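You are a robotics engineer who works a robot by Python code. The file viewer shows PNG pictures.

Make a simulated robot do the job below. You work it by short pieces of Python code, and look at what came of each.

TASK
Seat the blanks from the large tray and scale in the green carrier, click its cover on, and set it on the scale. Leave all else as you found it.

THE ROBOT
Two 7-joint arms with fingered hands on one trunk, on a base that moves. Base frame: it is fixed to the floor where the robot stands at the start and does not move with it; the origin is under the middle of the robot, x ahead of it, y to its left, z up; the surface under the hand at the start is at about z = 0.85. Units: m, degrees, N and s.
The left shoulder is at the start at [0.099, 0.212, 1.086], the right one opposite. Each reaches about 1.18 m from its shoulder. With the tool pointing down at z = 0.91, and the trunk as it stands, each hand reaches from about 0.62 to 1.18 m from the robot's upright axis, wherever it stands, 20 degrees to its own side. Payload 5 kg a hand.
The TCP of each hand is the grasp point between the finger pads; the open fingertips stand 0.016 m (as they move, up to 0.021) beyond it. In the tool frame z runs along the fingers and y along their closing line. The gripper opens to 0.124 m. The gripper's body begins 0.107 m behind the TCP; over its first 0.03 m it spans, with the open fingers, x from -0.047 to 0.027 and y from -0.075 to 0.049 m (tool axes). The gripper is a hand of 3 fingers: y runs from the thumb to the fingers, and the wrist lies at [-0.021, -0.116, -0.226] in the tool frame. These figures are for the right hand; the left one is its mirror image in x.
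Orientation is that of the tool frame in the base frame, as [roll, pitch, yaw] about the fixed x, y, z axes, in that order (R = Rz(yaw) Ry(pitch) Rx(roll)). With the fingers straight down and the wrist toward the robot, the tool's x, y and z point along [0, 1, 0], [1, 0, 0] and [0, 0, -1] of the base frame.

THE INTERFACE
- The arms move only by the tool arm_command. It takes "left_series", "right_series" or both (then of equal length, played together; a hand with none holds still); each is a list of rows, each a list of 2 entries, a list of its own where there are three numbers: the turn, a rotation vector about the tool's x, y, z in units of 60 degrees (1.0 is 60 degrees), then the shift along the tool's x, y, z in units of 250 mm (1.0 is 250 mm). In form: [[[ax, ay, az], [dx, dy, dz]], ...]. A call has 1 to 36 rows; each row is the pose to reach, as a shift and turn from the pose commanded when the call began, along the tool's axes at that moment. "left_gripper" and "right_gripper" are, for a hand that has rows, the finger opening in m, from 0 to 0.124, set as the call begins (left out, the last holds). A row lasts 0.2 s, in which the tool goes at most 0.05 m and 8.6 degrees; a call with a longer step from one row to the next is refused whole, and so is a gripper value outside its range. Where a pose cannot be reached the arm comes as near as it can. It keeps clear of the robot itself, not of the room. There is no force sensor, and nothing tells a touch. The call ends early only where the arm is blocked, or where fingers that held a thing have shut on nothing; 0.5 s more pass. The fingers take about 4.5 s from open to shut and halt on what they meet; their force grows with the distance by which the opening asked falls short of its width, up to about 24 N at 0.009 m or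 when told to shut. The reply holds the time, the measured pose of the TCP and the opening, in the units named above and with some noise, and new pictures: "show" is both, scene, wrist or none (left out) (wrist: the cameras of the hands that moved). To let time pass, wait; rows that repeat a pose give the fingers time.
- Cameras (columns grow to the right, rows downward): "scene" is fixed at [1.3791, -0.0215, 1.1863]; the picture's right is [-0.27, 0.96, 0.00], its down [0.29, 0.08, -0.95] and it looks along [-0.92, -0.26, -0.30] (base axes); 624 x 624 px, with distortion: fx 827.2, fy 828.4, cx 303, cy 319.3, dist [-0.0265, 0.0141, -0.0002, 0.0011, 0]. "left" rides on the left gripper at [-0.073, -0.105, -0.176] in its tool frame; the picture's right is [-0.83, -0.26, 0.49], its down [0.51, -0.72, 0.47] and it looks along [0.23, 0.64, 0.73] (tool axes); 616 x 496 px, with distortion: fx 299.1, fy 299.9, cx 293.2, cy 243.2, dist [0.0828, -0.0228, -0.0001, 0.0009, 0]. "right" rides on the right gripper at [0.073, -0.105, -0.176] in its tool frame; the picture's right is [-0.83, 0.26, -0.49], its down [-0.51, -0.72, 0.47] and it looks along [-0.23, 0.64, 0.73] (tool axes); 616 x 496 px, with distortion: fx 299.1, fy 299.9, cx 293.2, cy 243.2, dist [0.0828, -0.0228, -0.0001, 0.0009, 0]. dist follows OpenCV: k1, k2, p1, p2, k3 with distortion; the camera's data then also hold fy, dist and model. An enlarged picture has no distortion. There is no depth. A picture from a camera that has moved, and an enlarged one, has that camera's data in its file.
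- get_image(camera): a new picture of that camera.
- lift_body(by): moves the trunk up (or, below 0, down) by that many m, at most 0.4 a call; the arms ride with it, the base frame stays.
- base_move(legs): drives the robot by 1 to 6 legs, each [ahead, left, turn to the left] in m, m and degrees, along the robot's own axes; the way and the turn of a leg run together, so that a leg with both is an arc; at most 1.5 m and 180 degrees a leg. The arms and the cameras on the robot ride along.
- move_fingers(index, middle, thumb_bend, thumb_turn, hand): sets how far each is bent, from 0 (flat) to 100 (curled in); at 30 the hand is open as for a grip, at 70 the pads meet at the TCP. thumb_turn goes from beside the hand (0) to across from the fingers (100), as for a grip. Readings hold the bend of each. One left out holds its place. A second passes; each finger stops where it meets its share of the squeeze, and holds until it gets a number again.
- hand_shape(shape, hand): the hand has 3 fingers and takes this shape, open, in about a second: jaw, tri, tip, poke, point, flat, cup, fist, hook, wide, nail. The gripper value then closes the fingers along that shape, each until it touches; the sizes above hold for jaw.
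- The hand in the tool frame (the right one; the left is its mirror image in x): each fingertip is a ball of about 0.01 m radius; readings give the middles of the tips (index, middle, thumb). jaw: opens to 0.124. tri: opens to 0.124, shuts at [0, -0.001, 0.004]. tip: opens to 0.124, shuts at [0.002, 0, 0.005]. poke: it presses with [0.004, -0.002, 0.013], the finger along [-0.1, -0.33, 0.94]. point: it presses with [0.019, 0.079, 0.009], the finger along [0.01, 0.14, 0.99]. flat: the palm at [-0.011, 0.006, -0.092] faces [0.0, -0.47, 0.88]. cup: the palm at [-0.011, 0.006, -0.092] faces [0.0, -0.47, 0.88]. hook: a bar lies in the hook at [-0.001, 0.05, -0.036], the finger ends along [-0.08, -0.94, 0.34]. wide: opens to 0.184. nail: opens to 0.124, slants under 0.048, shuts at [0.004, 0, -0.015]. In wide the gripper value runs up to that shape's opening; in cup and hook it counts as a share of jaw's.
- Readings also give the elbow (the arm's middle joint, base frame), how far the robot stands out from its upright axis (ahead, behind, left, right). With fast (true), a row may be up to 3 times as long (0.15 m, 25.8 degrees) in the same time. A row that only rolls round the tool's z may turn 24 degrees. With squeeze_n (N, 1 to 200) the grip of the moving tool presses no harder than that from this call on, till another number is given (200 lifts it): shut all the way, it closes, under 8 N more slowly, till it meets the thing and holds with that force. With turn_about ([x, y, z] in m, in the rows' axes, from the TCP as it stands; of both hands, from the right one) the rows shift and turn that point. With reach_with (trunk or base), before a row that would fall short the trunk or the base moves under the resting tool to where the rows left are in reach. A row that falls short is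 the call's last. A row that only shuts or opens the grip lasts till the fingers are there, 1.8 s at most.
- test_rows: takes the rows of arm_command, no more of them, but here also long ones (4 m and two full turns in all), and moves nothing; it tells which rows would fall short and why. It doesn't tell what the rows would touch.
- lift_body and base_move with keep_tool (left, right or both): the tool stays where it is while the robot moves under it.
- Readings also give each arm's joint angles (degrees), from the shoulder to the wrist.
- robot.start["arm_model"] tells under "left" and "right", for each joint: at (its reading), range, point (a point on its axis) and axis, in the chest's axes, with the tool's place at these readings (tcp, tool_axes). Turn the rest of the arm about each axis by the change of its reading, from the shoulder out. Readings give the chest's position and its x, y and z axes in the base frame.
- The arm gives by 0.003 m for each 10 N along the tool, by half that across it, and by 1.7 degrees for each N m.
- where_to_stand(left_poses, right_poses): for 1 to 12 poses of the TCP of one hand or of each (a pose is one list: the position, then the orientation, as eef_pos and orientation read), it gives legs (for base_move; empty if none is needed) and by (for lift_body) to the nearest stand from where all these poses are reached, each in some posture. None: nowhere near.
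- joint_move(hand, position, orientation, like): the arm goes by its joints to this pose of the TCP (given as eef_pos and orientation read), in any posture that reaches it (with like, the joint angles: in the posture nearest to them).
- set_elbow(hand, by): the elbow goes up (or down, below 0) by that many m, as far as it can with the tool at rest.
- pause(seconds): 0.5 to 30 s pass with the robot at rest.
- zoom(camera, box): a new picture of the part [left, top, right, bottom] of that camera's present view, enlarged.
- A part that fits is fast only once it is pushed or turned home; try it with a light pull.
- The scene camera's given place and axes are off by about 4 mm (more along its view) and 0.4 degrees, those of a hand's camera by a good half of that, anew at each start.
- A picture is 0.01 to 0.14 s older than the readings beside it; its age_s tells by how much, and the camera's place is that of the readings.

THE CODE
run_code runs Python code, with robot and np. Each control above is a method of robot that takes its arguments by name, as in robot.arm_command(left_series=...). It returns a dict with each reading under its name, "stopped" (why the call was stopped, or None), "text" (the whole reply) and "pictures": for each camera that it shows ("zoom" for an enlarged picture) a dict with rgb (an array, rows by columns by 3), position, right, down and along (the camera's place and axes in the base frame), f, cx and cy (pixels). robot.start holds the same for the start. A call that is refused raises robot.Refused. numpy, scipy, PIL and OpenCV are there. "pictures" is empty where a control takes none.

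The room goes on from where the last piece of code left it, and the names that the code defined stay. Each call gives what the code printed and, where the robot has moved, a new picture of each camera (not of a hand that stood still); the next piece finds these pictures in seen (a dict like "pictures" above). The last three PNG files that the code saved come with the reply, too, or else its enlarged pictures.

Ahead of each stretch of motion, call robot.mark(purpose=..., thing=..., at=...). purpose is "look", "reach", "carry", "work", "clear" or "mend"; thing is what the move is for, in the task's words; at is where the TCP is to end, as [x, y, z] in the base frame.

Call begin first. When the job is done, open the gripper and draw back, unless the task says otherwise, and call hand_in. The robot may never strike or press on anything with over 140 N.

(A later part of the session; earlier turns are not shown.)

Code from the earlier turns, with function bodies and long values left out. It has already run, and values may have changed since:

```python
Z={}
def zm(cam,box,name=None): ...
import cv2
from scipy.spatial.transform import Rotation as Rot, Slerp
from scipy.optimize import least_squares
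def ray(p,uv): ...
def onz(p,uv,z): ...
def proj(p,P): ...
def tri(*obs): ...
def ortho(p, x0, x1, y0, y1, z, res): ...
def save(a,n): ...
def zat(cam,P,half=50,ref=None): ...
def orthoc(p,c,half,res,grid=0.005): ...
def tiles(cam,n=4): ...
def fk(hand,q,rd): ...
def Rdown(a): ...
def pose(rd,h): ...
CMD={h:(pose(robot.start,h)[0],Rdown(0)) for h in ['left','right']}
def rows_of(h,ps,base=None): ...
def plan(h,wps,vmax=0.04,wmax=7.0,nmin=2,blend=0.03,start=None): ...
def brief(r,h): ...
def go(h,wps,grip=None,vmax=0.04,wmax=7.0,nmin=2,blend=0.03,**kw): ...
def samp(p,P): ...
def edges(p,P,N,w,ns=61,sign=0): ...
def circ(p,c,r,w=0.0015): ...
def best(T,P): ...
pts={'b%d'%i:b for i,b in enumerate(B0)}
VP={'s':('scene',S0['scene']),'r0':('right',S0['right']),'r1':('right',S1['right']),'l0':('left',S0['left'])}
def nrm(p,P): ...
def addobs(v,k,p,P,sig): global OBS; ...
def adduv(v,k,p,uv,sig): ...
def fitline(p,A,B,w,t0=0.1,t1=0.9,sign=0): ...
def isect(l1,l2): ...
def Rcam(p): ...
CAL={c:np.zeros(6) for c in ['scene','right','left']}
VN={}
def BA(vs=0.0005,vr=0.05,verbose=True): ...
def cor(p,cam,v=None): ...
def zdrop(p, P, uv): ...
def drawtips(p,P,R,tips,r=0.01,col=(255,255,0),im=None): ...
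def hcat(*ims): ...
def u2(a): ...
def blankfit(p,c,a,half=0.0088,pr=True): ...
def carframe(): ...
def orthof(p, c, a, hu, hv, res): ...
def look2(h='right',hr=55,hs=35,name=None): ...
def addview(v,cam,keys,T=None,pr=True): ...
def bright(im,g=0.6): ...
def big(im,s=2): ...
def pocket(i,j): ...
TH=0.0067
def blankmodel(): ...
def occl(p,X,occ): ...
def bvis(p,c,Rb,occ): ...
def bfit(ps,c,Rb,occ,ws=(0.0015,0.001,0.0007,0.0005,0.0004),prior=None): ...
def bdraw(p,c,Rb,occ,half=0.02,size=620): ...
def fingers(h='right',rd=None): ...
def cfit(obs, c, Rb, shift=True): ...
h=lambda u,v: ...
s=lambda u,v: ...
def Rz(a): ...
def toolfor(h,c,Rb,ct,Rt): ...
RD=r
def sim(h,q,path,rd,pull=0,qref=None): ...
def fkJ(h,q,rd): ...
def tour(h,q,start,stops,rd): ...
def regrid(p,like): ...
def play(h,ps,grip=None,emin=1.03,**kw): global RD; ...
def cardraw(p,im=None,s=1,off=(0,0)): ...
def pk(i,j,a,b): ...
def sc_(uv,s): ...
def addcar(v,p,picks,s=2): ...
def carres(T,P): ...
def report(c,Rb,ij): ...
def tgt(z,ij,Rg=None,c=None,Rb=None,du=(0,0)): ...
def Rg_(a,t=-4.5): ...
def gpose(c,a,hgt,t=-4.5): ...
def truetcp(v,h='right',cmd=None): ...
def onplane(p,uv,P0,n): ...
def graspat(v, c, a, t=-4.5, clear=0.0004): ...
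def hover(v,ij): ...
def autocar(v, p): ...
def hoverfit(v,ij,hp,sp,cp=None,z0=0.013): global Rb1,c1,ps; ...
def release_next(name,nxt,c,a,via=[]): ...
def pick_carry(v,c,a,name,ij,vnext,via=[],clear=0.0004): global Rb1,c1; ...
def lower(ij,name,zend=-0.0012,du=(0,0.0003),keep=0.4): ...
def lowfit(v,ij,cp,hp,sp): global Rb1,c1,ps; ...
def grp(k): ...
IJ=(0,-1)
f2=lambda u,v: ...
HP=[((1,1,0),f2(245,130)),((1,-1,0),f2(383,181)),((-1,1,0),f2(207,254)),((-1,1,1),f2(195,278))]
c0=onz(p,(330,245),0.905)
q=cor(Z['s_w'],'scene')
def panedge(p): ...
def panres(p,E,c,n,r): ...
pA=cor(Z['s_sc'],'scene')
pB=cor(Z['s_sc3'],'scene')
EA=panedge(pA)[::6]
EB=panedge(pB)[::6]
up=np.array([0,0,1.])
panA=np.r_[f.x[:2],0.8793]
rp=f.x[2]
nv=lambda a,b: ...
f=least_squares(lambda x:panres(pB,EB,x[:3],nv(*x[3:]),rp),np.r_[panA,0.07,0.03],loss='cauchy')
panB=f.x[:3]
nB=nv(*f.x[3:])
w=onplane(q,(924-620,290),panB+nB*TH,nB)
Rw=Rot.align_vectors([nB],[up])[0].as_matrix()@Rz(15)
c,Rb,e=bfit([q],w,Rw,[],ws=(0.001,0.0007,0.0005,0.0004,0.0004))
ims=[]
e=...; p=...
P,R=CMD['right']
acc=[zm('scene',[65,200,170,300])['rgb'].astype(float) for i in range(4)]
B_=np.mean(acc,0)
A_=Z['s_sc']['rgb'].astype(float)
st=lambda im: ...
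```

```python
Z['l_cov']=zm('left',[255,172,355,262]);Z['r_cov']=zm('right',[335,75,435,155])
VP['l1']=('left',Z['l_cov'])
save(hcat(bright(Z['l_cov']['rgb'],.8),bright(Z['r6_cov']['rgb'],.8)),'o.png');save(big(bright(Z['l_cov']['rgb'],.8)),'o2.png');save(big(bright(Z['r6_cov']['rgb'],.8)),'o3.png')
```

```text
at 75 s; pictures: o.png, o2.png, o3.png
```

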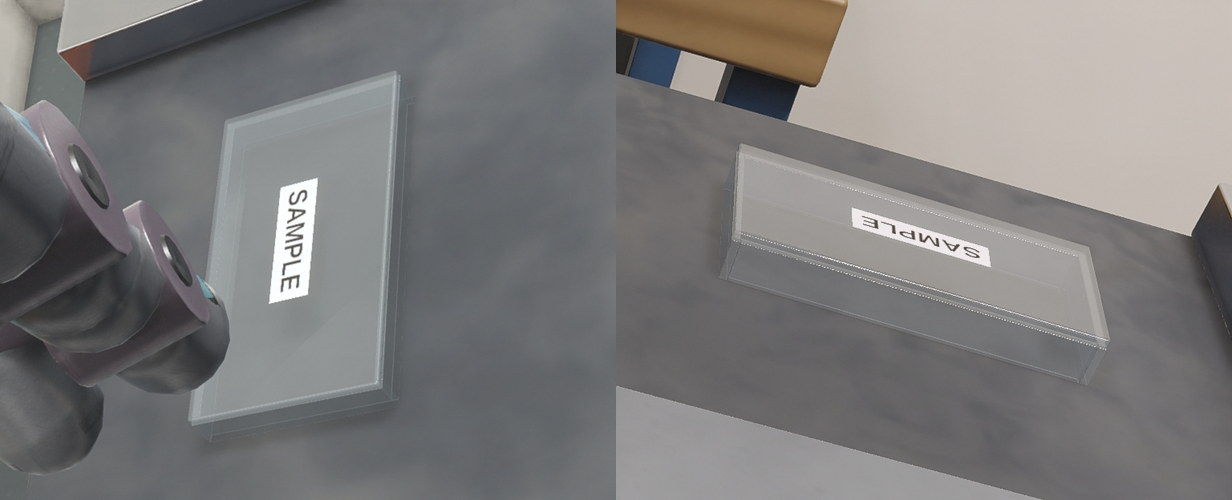

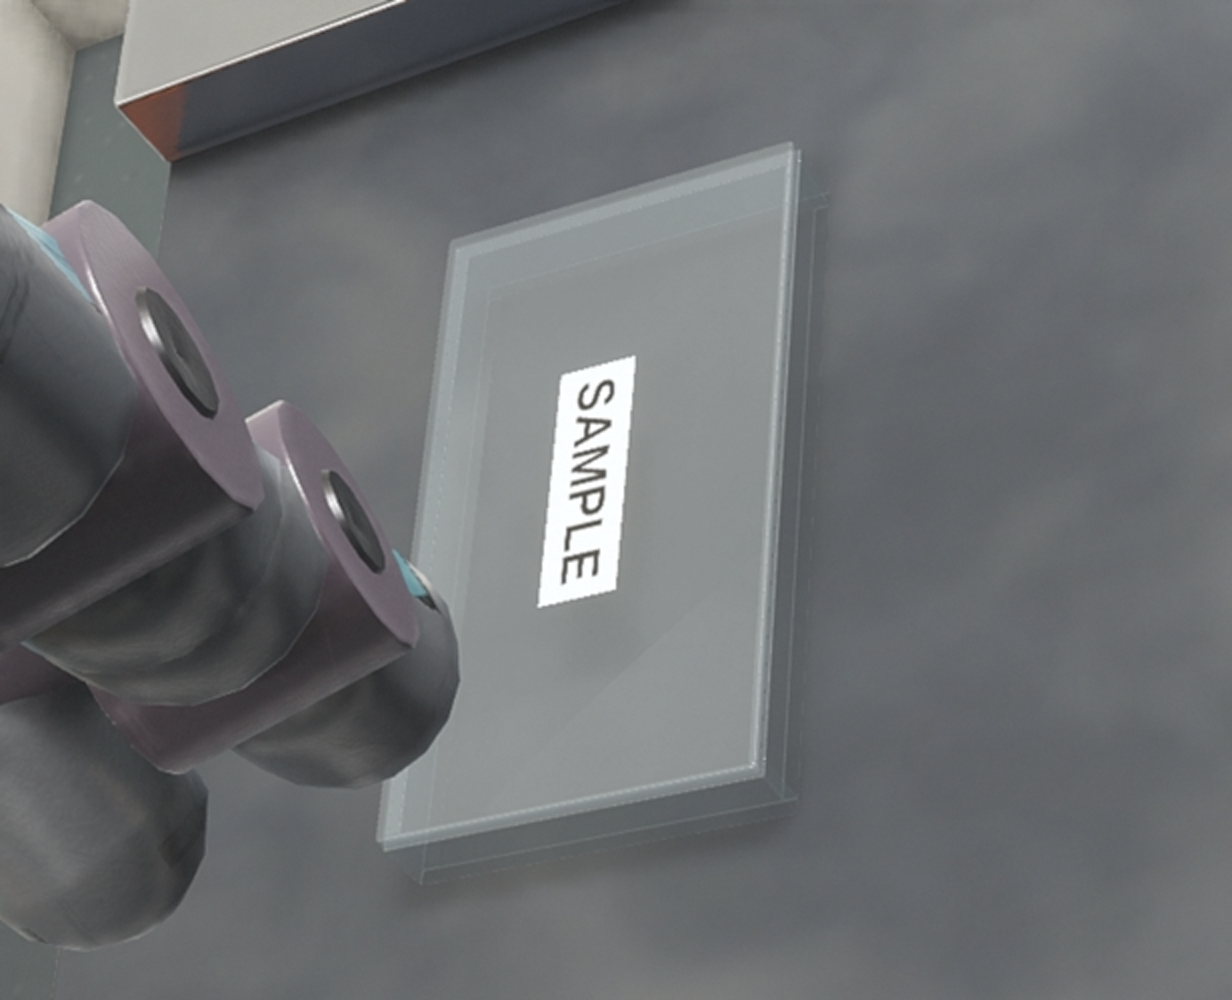

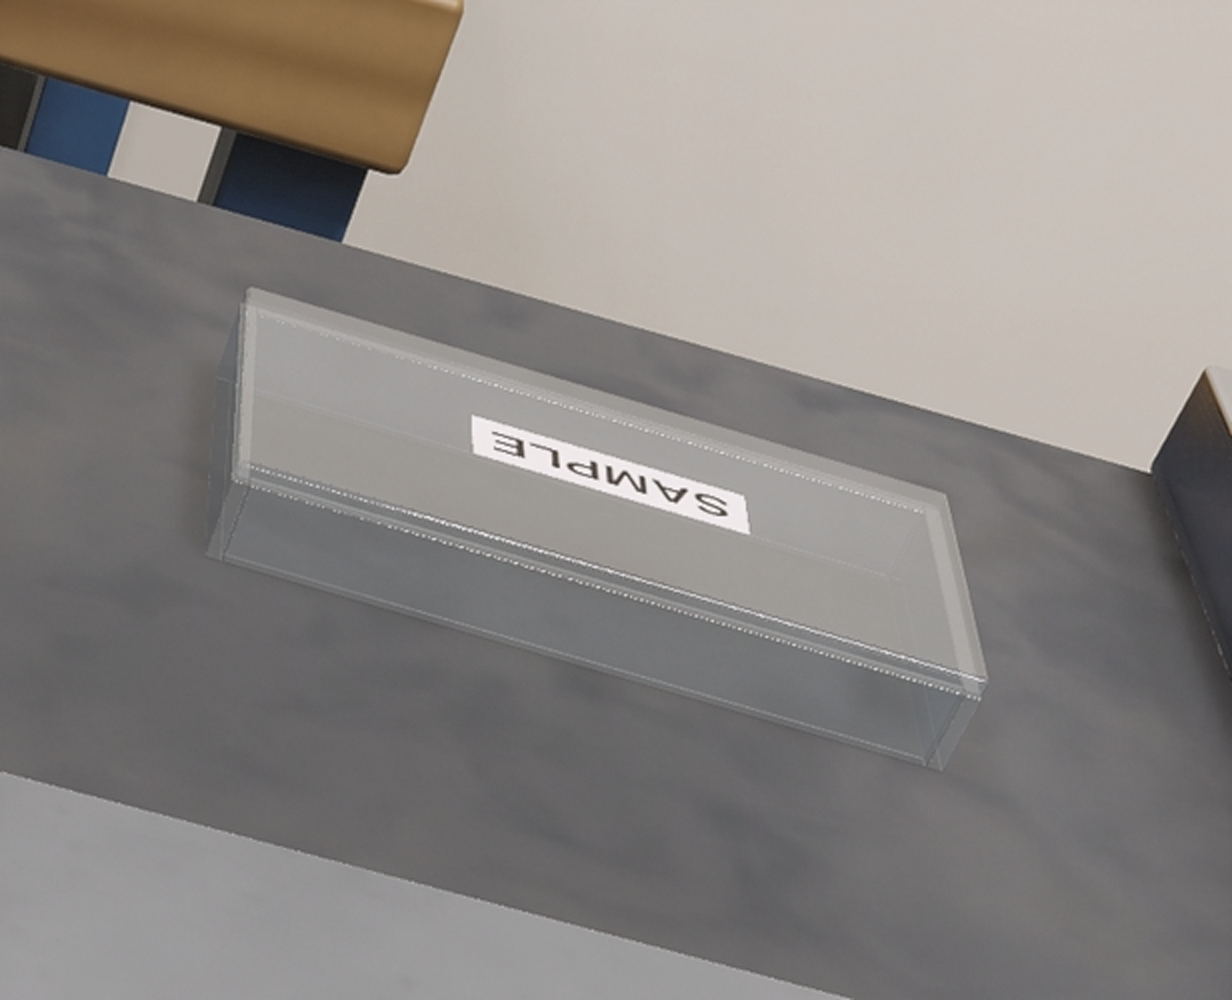

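```python
L=dict(kA=(450,241),kB=(793,141),kC=(760,766),kD=(377,839),k1=(561,375),k2=(636,355),k3=(615,590),k4=(538,607))
R6=dict(kD=(250,287),kA=(946,494),kB=(987,680),kC=(234,461),k1=(744,494),k2=(750,534),k3=(472,452),k4=(472,416))
for k in L:
    pts[k],e=tri((cor(Z['l_cov'],'left'),sc_(L[k],2)),(cor(Z['r6_cov'],'right','r6'),sc_(R6[k],2)))
    adduv('l1',k,Z['l_cov'],sc_(L[k],2),0.0007);adduv('r6',k,Z['r6_cov'],sc_(R6[k],2),0.0007)
addview('l1','left',['s6'])
BA(0.001,0.08,verbose=False);print(CAL)
for k in L: print(k,pts[k])
for a,b in ['AB','BC','CD','DA','12','23']: 
    d=pts['k'+b]-pts['k'+a];print(a,b,round(np.linalg.norm(d)*1e3,1),round(np.degrees(np.arctan2(d[1],d[0])),1))
kc=np.mean([pts['k'+k] for k in 'ABCD'],0);print(kc,np.mean([pts['k'+k] for k in '1234'],0))
p=cor(Z['r6_cov'],'right','r6');print(zdrop(p,pts['kC'],sc_((206,554),2)),zdrop(p,pts['kB'],sc_((941,771),2)),carframe())
def fake(dz,turn,pitch=None,dx=0):
    C=np.array(RD['chest axes']).T if pitch is None else Rot.from_euler('y',pitch,degrees=True).as_matrix()
    return {'chest axes':(Rz(turn)@C).T,'chest position':Rz(turn)@(np.array(RD['chest position'])+[dx,0,dz])}
for dz,turn,pitch in [(0.0,-22,None),(0.15,-22,None),(0.15,-22,20)]:
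    print('---',dz,turn,pitch);rd=fake(dz,turn,pitch)
    st={h:(Rz(turn)@CMD[h][0]+[0,0,max(dz,0.05)],Rz(turn)@CMD[h][1]) for h in CMD}
    qs={h:sim(h,RD[h+'_joint angles'],[st[h]]*3,rd)[-1][0] for h in CMD}
    tour('right',qs['right'],st['right'],[('scale',[.2,-.648,.88],Rg_(12,0)),('car',[.74,-.19,.865],Rg_(63)),('car2',[.736,-.152,.87],Rdown(-24.5)),('scale',[.16,-.68,.9],Rdown(-10))],rd)
    tour('left',qs['left'],st['left'],[('cover long',kc,Rdown(-26)),('car',[.736,-.152,.88],Rdown(-114.5))],rd)
    tour('left',qs['left'],st['left'],[('cover wide',kc,Rdown(-116)),('car',[.736,-.152,.88],Rdown(-24.5))],rd)
```

```text
l1 s6 off [-0.73 -1.09] r 2.0 e 0.0 False
{'scene': array([-0.0006, -0.0001,  0.0097, -0.0098,  0.0035,  0.0063]), 'right': array([-0.0007, -0.0014, -0.0001,  0.0028,  0.0032, -0.0006]), 'left': array([-0.0009, -0.0002,  0.0032,  0.0003, -0.0023,  0.0001])}
kA [1.0296 0.1931 0.8649]
kB [1.0062 0.1402 0.8649]
kC [0.909  0.1817 0.8649]
kD [0.933  0.2349 0.8649]
k1 [0.9911 0.1857 0.8649]
k2 [0.9862 0.1743 0.8649]
k3 [0.9492 0.1905 0.8649]
k4 [0.9543 0.2015 0.8649]
A B 57.8 -113.8
B C 105.7 156.9
C D 58.4 65.7
D A 105.2 -23.4
1 2 12.3 -113.5
2 3 40.3 156.4
[0.9695 0.1875 0.8649] [0.9702 0.188  0.8649]
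(np.float64(0.8526474866436723), array([-2.0002, -0.7169])) (np.float64(0.8521547496195488), array([-1.2748, -0.6943])) (array([ 0.7355, -0.1525,  0.867 ]), np.float64(65.49119996338042))
--- 0.0 -22 None
scale [ 148.  119. -100.  129.  103.  -70.  -25.] elbow [-0.32 -0.57  1.  ] lowest [-0.32 -0.57  1.  ] err 0.0
car [132.  29. -99.  92. 115. -46. -31.] elbow [ 0.34 -0.58  1.12] lowest [-0.32 -0.57  1.01] err 0.0
car2 [ 150.   12. -115.  105.   69.  -69.  102.] elbow [ 0.39 -0.46  1.26] lowest [ 0.34 -0.58  1.13] err 0.0
scale [ 169.  127. -105.  131.   88.  -85.   -6.] elbow [-0.31 -0.54  0.9 ] lowest [-0.31 -0.54  0.9 ] err 0.0323
cover long [ 81.  59. -23.  89.  61. -77.   7.] elbow [0.51 0.45 0.92] lowest [0.51 0.45 0.92] err 0.0
car [ 93.  35. -36.  97.  91. -97. -43.] elbow [0.6  0.27 0.88] lowest [0.6  0.27 0.88] err 0.0
cover wide [ 105.   44.  -32.   46.   86. -114.  -93.] elbow [0.61 0.32 0.98] lowest [0.57 0.39 0.93] err 0.0
car [  87.   35.  -37.  119.   38. -104.   46.] elbow [0.58 0.27 0.85] lowest [0.58 0.27 0.85] err 0.0
--- 0.15 -22 None
scale [ 135.  118. -113.  126.   97.  -47.  -33.] elbow [-0.33 -0.57  1.19] lowest [-0.33 -0.57  1.19] err 0.0
car [ 123.   27. -103.   89.  110.  -38.  -36.] elbow [ 0.35 -0.57  1.2 ] lowest [-0.32 -0.58  1.19] err 0.0
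car2 [ 127.   15. -107.  102.   48.  -77.  101.] elbow [ 0.42 -0.49  1.23] lowest [ 0.35 -0.57  1.2 ] err 0.0
scale [ 131.  125. -108.  129.   84.  -44.   -9.] elbow [-0.37 -0.53  1.2 ] lowest [-0.28 -0.61  1.19] err 0.0
cover long [ 68.  54. -19.  86.  56. -67.   4.] elbow [0.48 0.44 1.  ] lowest [0.48 0.44 1.  ] err 0.0
car [ 81.  35. -37.  94.  84. -89. -52.] elbow [0.55 0.28 0.97] lowest [0.55 0.28 0.97] err 0.0
cover wide [  96.   41.  -30.   41.   83. -106. -102.] elbow [0.6  0.31 1.07] lowest [0.54 0.39 1.02] err 0.0
car [ 68.  30. -32. 117.  23. -95.  37.] elbow [0.49 0.27 0.89] lowest [0.49 0.27 0.89] err 0.0
--- 0.15 -22 20
scale [ 125.  120. -118.  126.   95.  -50.  -33.] elbow [-0.33 -0.56  1.17] lowest [-0.33 -0.56  1.17] err 0.0
car [ 108.   26. -107.   89.  113.  -36.  -37.] elbow [ 0.36 -0.57  1.21] lowest [-0.32 -0.57  1.17] err 0.0
car2 [ 113.   14. -111.  103.   50.  -74.  104.] elbow [ 0.42 -0.49  1.25] lowest [ 0.36 -0.57  1.22] err 0.0
scale [ 121.  126. -111.  129.   83.  -48.  -10.] elbow [-0.37 -0.52  1.18] lowest [-0.31 -0.58  1.17] err 0.0
cover long [ 52.  56. -22.  86.  57. -64.   5.] elbow [0.48 0.45 1.02] lowest [0.48 0.45 1.02] err 0.0
car [ 65.  36. -39.  95.  85. -87. -52.] elbow [0.56 0.29 0.98] lowest [0.56 0.29 0.98] err 0.0
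cover wide [  79.   42.  -32.   42.   85. -105. -102.] elbow [0.6  0.32 1.08] lowest [0.54 0.4  1.04] err 0.0
car [ 52.  31. -34. 117.  24. -93.  40.] elbow [0.49 0.28 0.9 ] lowest [0.49 0.28 0.9 ] err 0.0
at 75 s; pictures: 401_zoom.png
```

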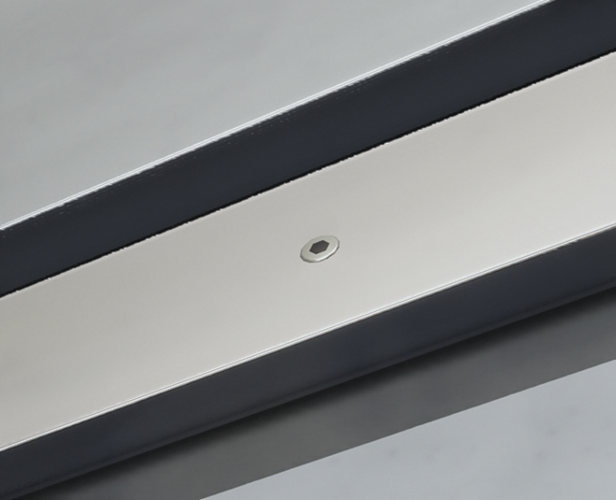

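```python
P,R=CMD['right']
robot.mark(purpose='clear',thing='fifth blank in its pocket',at=list(map(float,P+[0,0,0.02])))
r=play('right',[(P,R)],grip=0.026)
r=play('right',[(P+[0,0,z],R) for z in [0.006,0.016,0.022]])
Z['carn']=zm('scene',[280,375,432,515]);save(Z['carn']['rgb'],'o2.png')
a=zm('right',[170,230,330,400]);save(bright(a['rgb']),'o.png')
```

```text
t 76.1 stop None | right [0.7513, -0.1573, 0.864] [177.9, -1.4, 156.2] grip 0.0252 bend [71.0, 94.0, 50.0, 100.0] 
  tips [[0.0045, 0.0235, -0.0139], [-0.0121, -0.0049, -0.0586], [0.0031, -0.0242, -0.0165]] 
  q [137.3, 54.4, -104.3, 102.8, 112.5, -47.6, -26.1] elbow [0.4036, -0.582, 1.1315] cmd [ 0.7514 -0.1581  0.8626] chest [0.0848, -0.0006, 1.0951]
  rows 1 pred q [ 137.3   54.5 -104.5  103.2  112.1  -47.2  -25.7]
t 77.2 stop None | right [0.7536, -0.1568, 0.8848] [177.9, -1.4, 156.2] grip 0.0257 bend [71.0, 93.0, 50.0, 100.0] 
  tips [[0.0045, 0.0235, -0.0139], [-0.0117, -0.0038, -0.0565], [0.0031, -0.0242, -0.0165]] 
  q [138.2, 54.4, -103.0, 102.6, 113.1, -49.4, -25.5] elbow [0.3993, -0.5798, 1.1389] cmd [ 0.7514 -0.1581  0.8846] chest [0.0848, -0.0005, 1.0951]
  rows 3 pred q [ 138.8   54.6 -103.8  103.1  113.   -48.9  -25.2]
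at 77 s; pictures: scene, right, o2.png, o.png
```

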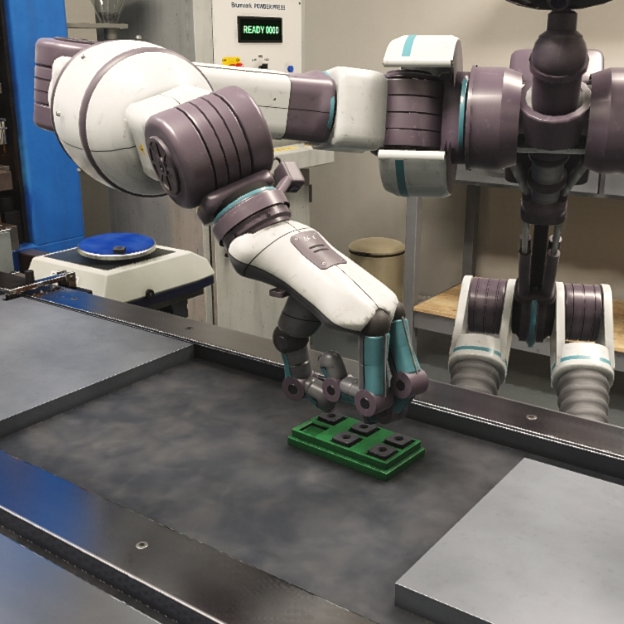

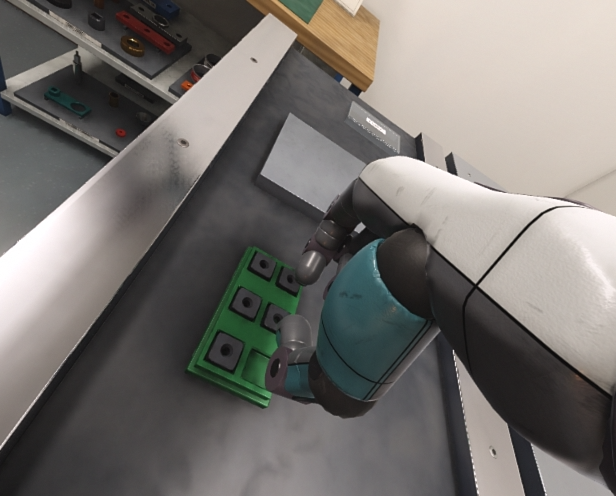

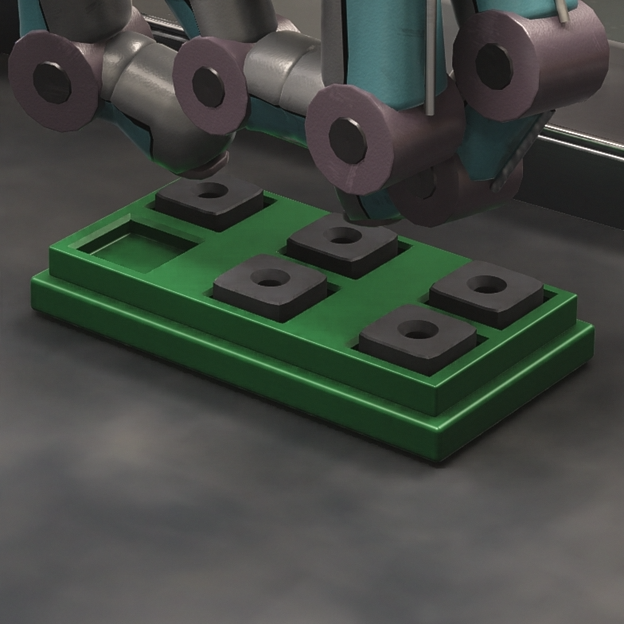

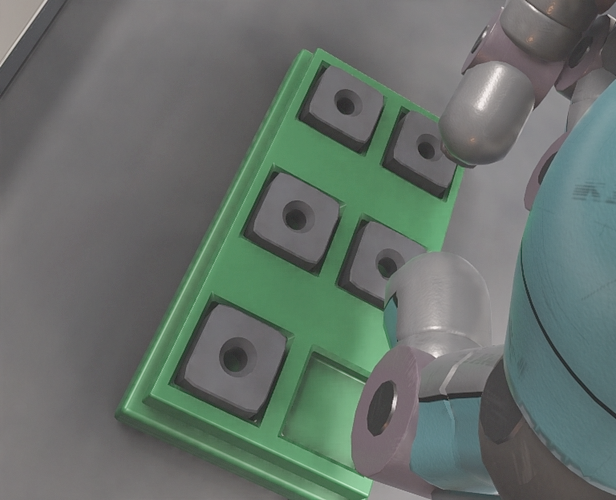

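```python
robot.mark(purpose='reach',thing='blank on the scale',at=[0.205,-0.648,0.88])
r=robot.lift_body(by=0.15);RD=r;print(r['text'])
assert r['left_elbow'][2]>1.02 and not r['stopped']
r=robot.base_move(legs=[[0.0,0.09,-16]]);RD=r;print(r['text'])
```

```text
t: 79.7
left_eef_pos: [0.741, 0.1831, 1.1724]
left_orientation: [-179.9, 0.0, 90.1]
left_grip_width: 0.1238
left_shape: jaw
left_bend: [30.0, 30.0, 30.0, 97.0]
left_fingertips: [[-0.0087, 0.07, 0.0035], [0.0159, 0.0707, 0.0052], [0.0, -0.072, 0.0018]]
left_joint angles: [91.1, 31.9, -29.1, 111.7, 44.0, -115.2, 39.9]
left_elbow: [0.4621, 0.4501, 1.0673]
right_eef_pos: [0.7519, -0.1586, 1.0344]
right_orientation: [178.3, -1.5, 156.1]
right_grip_width: 0.0257
right_shape: nail
right_bend: [71.0, 93.0, 50.0, 100.0]
right_fingertips: [[0.0045, 0.0235, -0.0139], [-0.0117, -0.0038, -0.0565], [0.0031, -0.0242, -0.0165]]
right_joint angles: [95.0, 47.4, -54.2, 98.2, 92.2, -74.1, -21.4]
right_elbow: [0.4001, -0.5475, 1.1116]
trunk travel left (down, up): [-0.424, 0.14]
robot x, y, heading: [0.0058, -0.0014, 0.2]
stands out: [0.837, 0.262, 0.542, 0.64]
chest position: [0.0555, 0.0007, 1.2376]
chest axes: [[0.8826, 0.0, -0.4701], [0.0, 1.0, 0.0], [0.4701, 0.0, 0.8826]]
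t: 81.6
left_eef_pos: [0.7754, 0.0686, 1.1741]
left_orientation: [-179.8, 0.1, 74.6]
left_grip_width: 0.1238
left_shape: jaw
left_bend: [30.0, 30.0, 30.0, 97.0]
left_fingertips: [[-0.0087, 0.07, 0.0035], [0.0159, 0.0707, 0.0052], [0.0, -0.072, 0.0018]]
left_joint angles: [91.1, 31.9, -29.2, 111.7, 44.0, -115.1, 39.9]
left_elbow: [0.5737, 0.4009, 1.0696]
right_eef_pos: [0.6943, -0.2643, 1.0345]
right_orientation: [178.2, -1.4, 140.5]
right_grip_width: 0.0257
right_shape: nail
right_bend: [71.0, 93.0, 50.0, 100.0]
right_fingertips: [[0.0045, 0.0235, -0.0139], [-0.0117, -0.0038, -0.0565], [0.0031, -0.0242, -0.0165]]
right_joint angles: [95.1, 47.4, -54.3, 98.3, 92.2, -74.1, -21.4]
right_elbow: [0.2524, -0.5447, 1.1146]
trunk travel left (down, up): [-0.423, 0.14]
robot x, y, heading: [0.0095, 0.0922, -15.8]
stands out: [0.837, 0.262, 0.542, 0.64]
chest position: [0.0661, 0.0745, 1.2384]
chest axes: [[0.8503, -0.2373, -0.4697], [0.2686, 0.9632, -0.0003], [0.4525, -0.1259, 0.8828]]
at 82 s; pictures: scene, right, left
```

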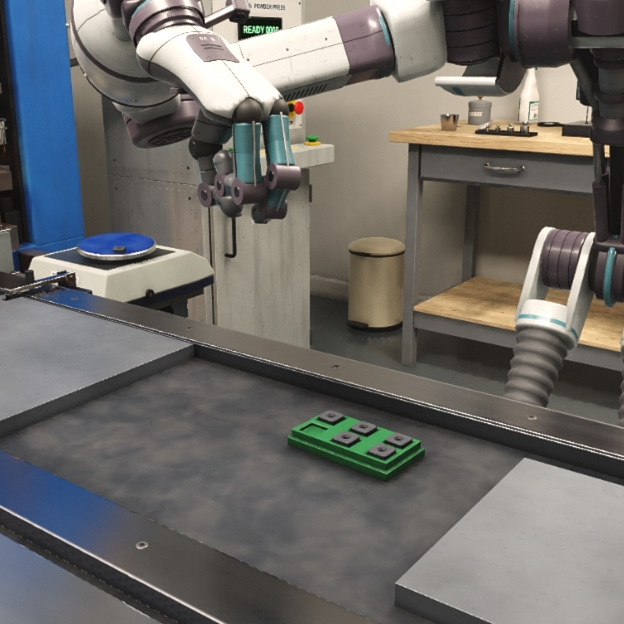

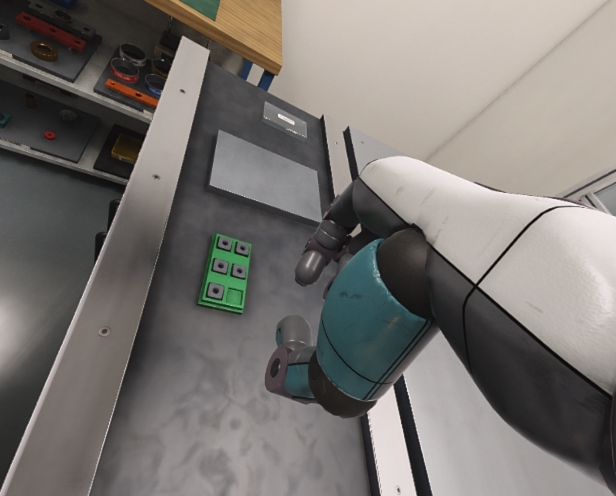

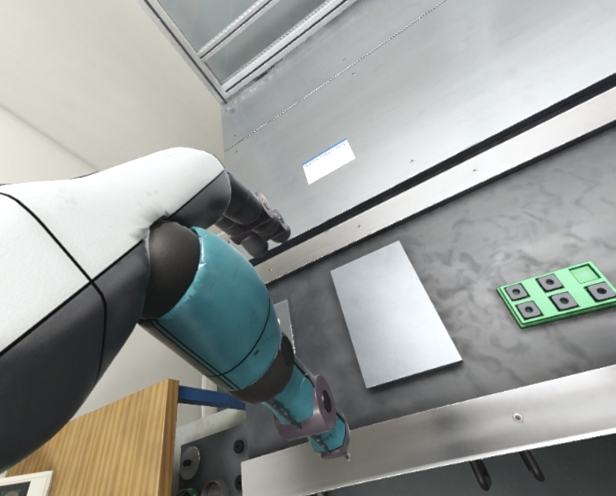

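```python
CMD={h:pose(RD,h) for h in ['left','right']}
addview('r22','right',['s0','s4']);addview('l2','left',['s0','s4','s2','s6'])
Z['r22_car']=zm('right',[165,225,285,322]);Z['l2_car']=zm('left',[486,245,616,350])
pap=zm('left',[290,125,370,195])
save(hcat(cardraw(cor(Z['r22_car'],'right')),cardraw(cor(Z['l2_car'],'left'))),'o.png');save(pap['rgb'],'o2.png')
for h in CMD: print(h,fk(h,RD[h+'_joint angles'],RD)[0],CMD[h][0])
q=tour('right',RD['right_joint angles'],CMD['right'],[('above',[.21,-.645,.96],Rg_(12,0)),('scale',[.205,-.648,.875],Rg_(12,0)),('up',[.25,-.62,.93],Rg_(14,0)),('carup',[.74,-.19,.9],Rg_(63)),('car',[.74,-.19,.865],Rg_(63)),('car2',[.736,-.152,.87],Rdown(-24.5)),('scale',[.16,-.68,.9],Rdown(-10))],RD)
tour('left',RD['left_joint angles'],CMD['left'],[('cover long',kc,Rdown(-23.5)),('car',[.736,-.152,.88],Rdown(-114.5))],RD)
```

```text
r22 s0 off [ 0.55 -0.94] r 2.3 e 0.05 True
r22 s4 off [ 0.59 -0.77] r 2.34 e 0.01 True
l2 s4 off [-3.36  1.67] r 2.3 e 0.04 True
l2 s2 off [-2.74  2.51] r 1.98 e 0.0 False
l2 s6 off [-2.38  2.62] r 2.03 e 0.0 True
left [0.7746 0.0681 1.1735] [0.7754 0.0686 1.1741]
right [ 0.6937 -0.2636  1.035 ] [ 0.6943 -0.2643  1.0345]
above [ 84. 121. -79. 114. 131. -40. -56.] elbow [-0.26 -0.5   1.36] lowest [ 0.24 -0.55  1.11] err 0.0
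scale [ 86. 117. -89. 112. 132. -33. -62.] elbow [-0.24 -0.52  1.33] lowest [-0.24 -0.52  1.33] err 0.0
up [ 82. 117. -78. 116. 127. -35. -52.] elbow [-0.23 -0.52  1.34] lowest [-0.24 -0.52  1.33] err 0.0
carup [ 91.  39. -63.  89.  94. -64. -39.] elbow [ 0.3  -0.5   1.07] lowest [ 0.3  -0.5   1.07] err 0.0
car [ 89.  39. -64.  88.  93. -62. -41.] elbow [ 0.29 -0.49  1.05] lowest [ 0.29 -0.49  1.05] err 0.0
car2 [ 86.  31. -66. 106.  29. -92.  71.] elbow [ 0.32 -0.44  1.01] lowest [ 0.32 -0.44  1.01] err 0.0
scale [ 27. 131. -69. 115.  62.  25.  40.] elbow [-0.06 -0.51  1.52] lowest [ 0.32 -0.45  1.01] err 0.0
cover long [ 73.  38. -29.  81.  43. -72.  10.] elbow [0.5  0.46 0.97] lowest [0.5  0.46 0.97] err 0.0
car [ 82.  17. -45.  80.  78. -89. -53.] elbow [0.55 0.28 0.98] lowest [0.52 0.4  0.96] err 0.0
at 82 s; pictures: o.png, o2.png
```

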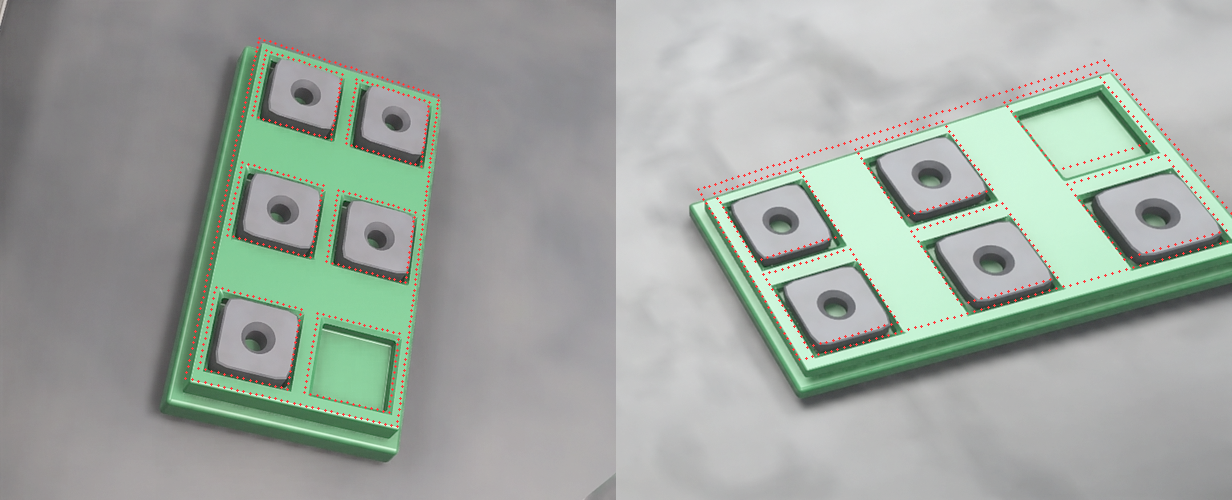

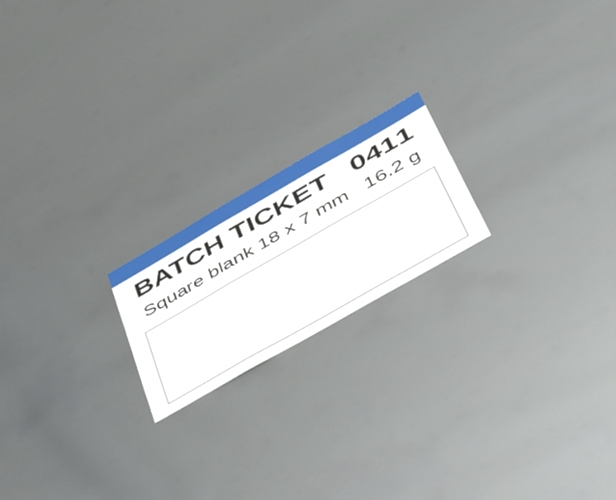

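```python
addcar('r22',Z['r22_car'],[((.05,.026),(262,43)),((.05,-.026),(441,99)),((-.05,.026),(187,383)),((-.05,-.026),(400,431))],s=1)
addcar('l2',Z['l2_car'],[((.05,-.026),(703-616,199)),((-.05,-.026),(1112-616,72)),((.05,.026),(810-616,370)),(pk(-1,-1,1,1),(1064-616,180)),(pk(-1,-1,-1,-1),(1106-616,86))],s=1)
BA(0.001,0.08,verbose=False);print(CAL,VN['l2'],VN['l1'],pts['kA'])
robot.mark(purpose='reach',thing='blank on the scale',at=[0.205,-0.648,0.88])
r=go('right',[([0.235,-0.63,0.985],Rg_(15,0)),([0.205,-0.652,0.935],Rg_(12,0))],vmax=0.04,blend=0.06)
Z['w_s']=zm('scene',[65,180,170,285])
save(Z['w_s']['rgb'],'o.png')
```

```text
{'scene': array([-0.0007, -0.0004,  0.0092, -0.01  ,  0.0036,  0.0063]), 'right': array([-0.0006, -0.0017, -0.0003,  0.0028,  0.0034, -0.0006]), 'left': array([-0.0009, -0.0001,  0.0055,  0.0032, -0.0019, -0.001 ])} [-0.0002 -0.0008  0.0003  0.0011 -0.     -0.0003] [ 0.0001  0.0003 -0.0001 -0.0001  0.      0.    ] [1.029  0.1924 0.8658]
t 85.7 stop None | right [0.2063, -0.6521, 0.9338] [179.8, -0.4, 102.2] grip 0.0257 bend [71.0, 93.0, 50.0, 100.0] 
  tips [[0.0045, 0.0235, -0.0139], [-0.0117, -0.0038, -0.0565], [0.0031, -0.0242, -0.0165]] 
  q [85.6, 119.9, -82.6, 112.3, 132.2, -38.7, -58.5] elbow [-0.2568, -0.5062, 1.3453] cmd [ 0.205 -0.652  0.935] chest [0.0662, 0.0742, 1.2391]
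  rows 19 pred q [ 85.4 120.1 -82.5 112.6 131.7 -38.3 -58.1]
at 86 s; pictures: scene, right, o.png
```

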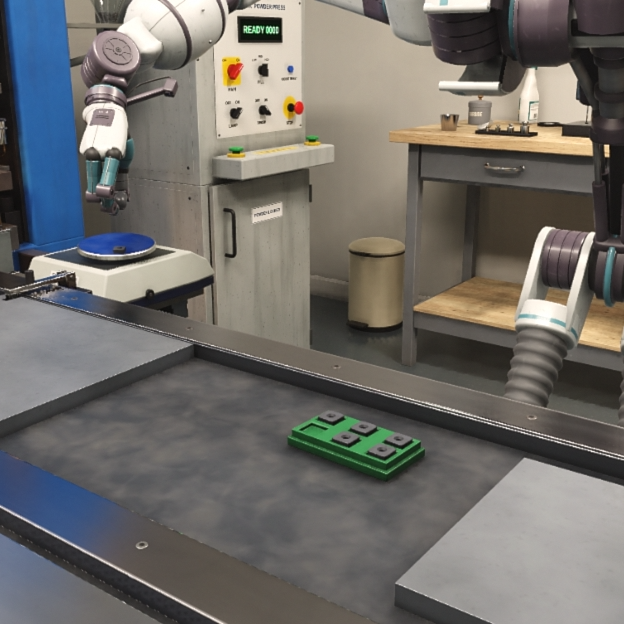

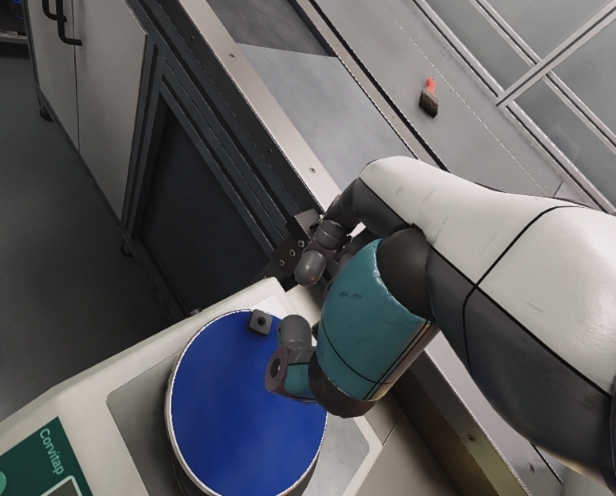

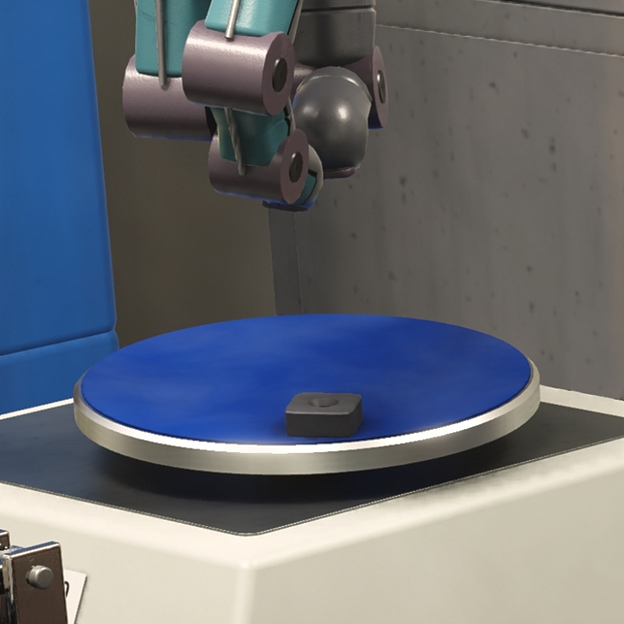

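```python
addview('r23','right',['s1','s5'])
Z['w_r']=zm('right',[215,280,315,360]);Z['pan_r']=zm('right',[90,270,390,496]);Z['pan_r2']=zm('right',[130,390,262,496])
save(big(bright(Z['pan_r']['rgb'],0.7)),'o.png');save(hcat(bright(Z['w_r']['rgb']),bright(Z['pan_r2']['rgb'])),'o2.png')
```

```text
r23 s1 off [0.02 0.86] r 2.41 e 0.0 True
r23 s5 off [0.01 1.17] r 2.37 e 0.0 True
at 86 s; pictures: o.png, o2.png
```

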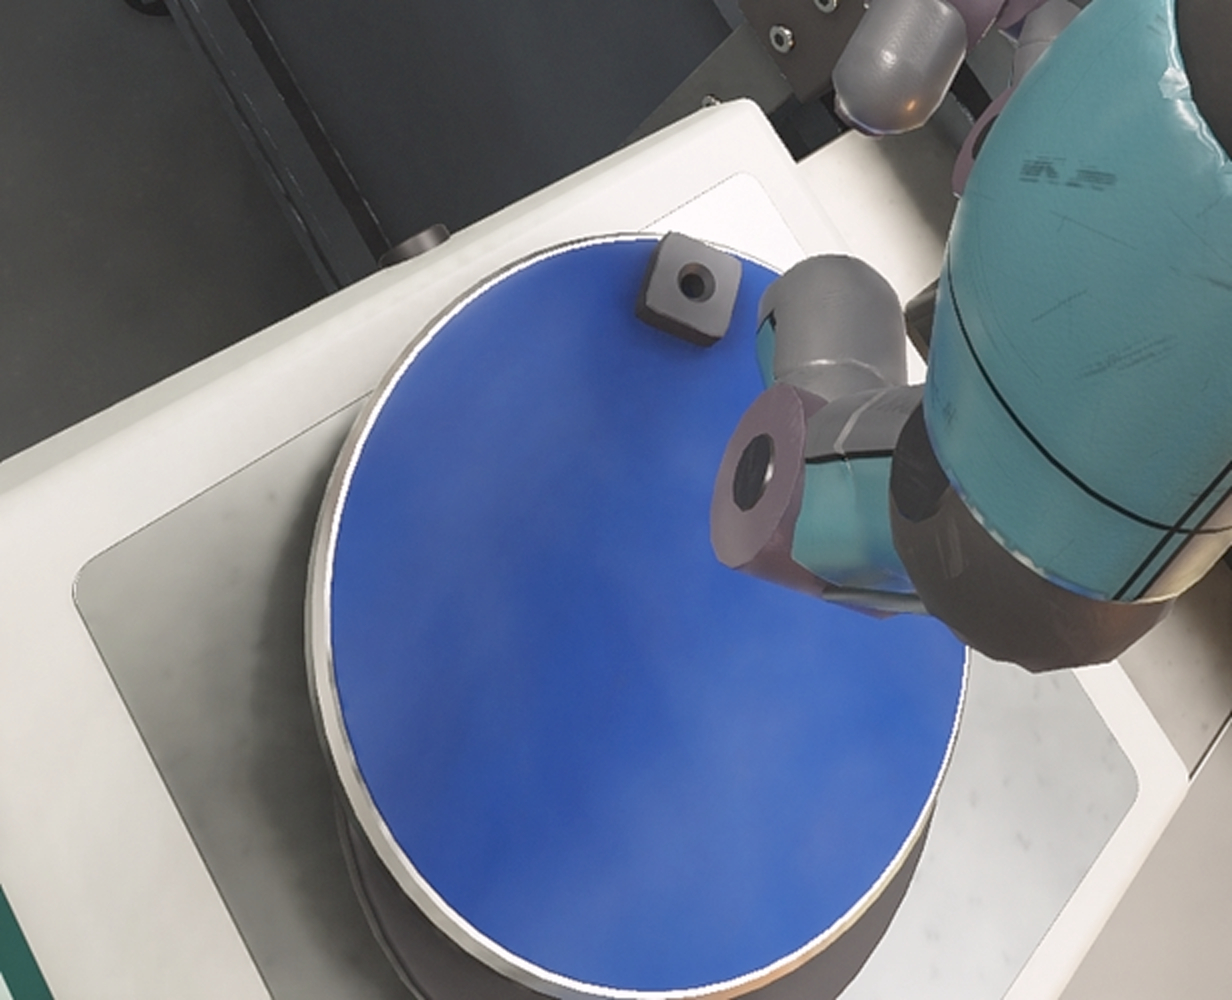

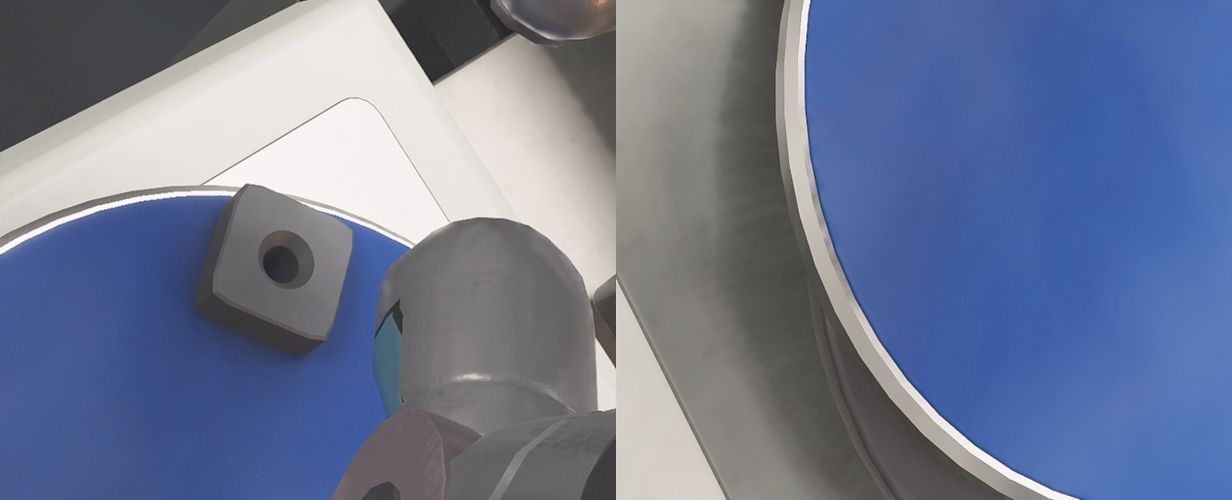

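```python
pts['w0'],e=tri((cor(Z['w_r'],'right'),(286,258)),(cor(Z['s_w'],'scene'),(304,290)));print(pts['w0'],e)
adduv('r23','w0',Z['w_r'],(286.5,258.5),0.0004);adduv('s','w0',Z['s_w'],(304,289.5),0.00015)
BA(0.001,0.08,verbose=False);print(pts['w0'],VN['r23'],'true-cmd',truetcp('r23')-CMD['right'][0])
def panedge(p):
    im=p['rgb'].astype(np.float32);R_,G_,B_=im[...,0],im[...,1],im[...,2]
    m=((B_>G_*1.5)&(B_>R_*1.6)&(B_>45)).astype(np.uint8)
    m=cv2.morphologyEx(m,cv2.MORPH_OPEN,np.ones((3,3),np.uint8))
    cs,_=cv2.findContours(m,cv2.RETR_EXTERNAL,cv2.CHAIN_APPROX_NONE);return max(cs,key=cv2.contourArea)[:,0].astype(float)
pA=cor(Z['s_sc'],'scene');pB=cor(Z['s_sc3'],'scene');pR=cor(Z['pan_r'],'right','r23');ER=panedge(pR)[::6]
def panfit(prs,c,n,r):
    x=np.r_[c,n[0]/n[2],n[1]/n[2],r]
    for fs in [6,2,0.7]:
        f=least_squares(lambda x:np.concatenate([panres(p,E,x[:3],nv(*x[3:5]),x[5]) for p,E in prs]),x,loss='cauchy',f_scale=fs,x_scale=1e-3);x=f.x
    print('pan',x[:3],'slope',x[3:5],'tilt',round(np.degrees(np.hypot(*x[3:5])),2),'toward',round(np.degrees(np.arctan2(x[4],x[3]))),'r',x[5],'res',np.median(abs(f.fun)))
    return x[:3],nv(*x[3:5]),x[5]
panB,nB,rp=panfit([(pB,EB),(pR,ER)],pts['w0']-[.04,.026,.003],nB,0.06)
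f=least_squares(lambda x:panres(pA,EA,x,up,rp),panB-[.018,.013,.004],loss='cauchy',x_scale=1e-3);panA=f.x;print('before',panA,panB-panA)
ps=[cor(Z['w_r'],'right','r23'),cor(Z['s_w'],'scene')]
cw,Rw,e=bfit(ps,pts['w0'],Rot.align_vectors([nB],[up])[0].as_matrix()@Rz(15),[],ws=(0.001,0.0007,0.0005,0.0004));print('blank',cw,Rot.from_matrix(Rw).as_euler('xyz',degrees=True),Rw[:,2],(cw-panB)@nB)
X,e=tri((ps[0],(360,98)),(pB,(250,432)));print('plate corner',X,e);zp=X[2]
def grid(im,c,half,res,step=0.02):
    im=bright(im).copy();n=im.shape[0]
    for x in np.arange(np.ceil((c[0]-half)/step)*step,c[0]+half,step):
        v=int(round((c[0]+half-x)/res));cv2.line(im,(0,v),(10,v),(255,0,0),1);cv2.putText(im,'%.2f'%x,(12,v+4),0,0.4,(255,0,0))
    for y in np.arange(np.ceil((c[1]-half)/step)*step,c[1]+half,step):
        u=int(round((c[1]+half-y)/res));cv2.line(im,(u,0),(u,10),(255,0,0),1);cv2.putText(im,'%.2f'%y,(u-18,22),0,0.4,(255,0,0))
    return im
c0=np.array([0.16,-0.68,zp]);save(grid(orthoc(pR,c0,0.12,0.00025),c0,0.12,0.00025),'o.png')
```

```text
[ 0.2097 -0.6451  0.8844] [0.000261421381267038, 0.0002614213812669711]
[ 0.2092 -0.6457  0.8846] [ 0.0003  0.0005 -0.0003 -0.0003  0.0006  0.0003] true-cmd [ 0.0001 -0.0016  0.0001]
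pan [ 0.1671 -0.6721  0.8809] slope [0.0615 0.0464] tilt 4.41 toward 37 r 0.06063630921654989 res 0.6735101552480941
before [ 0.1565 -0.6818  0.8786] [0.0105 0.0098 0.0023]
blank [ 0.209  -0.6456  0.8846] [-1.8397  4.9665 15.6663] [0.0746 0.0543 0.9957] 0.00752700879214943
plate corner [ 0.2531 -0.6462  0.8589] [0.0001555059568905432, 0.0001555059568902212]
at 86 s; pictures: o.png
```

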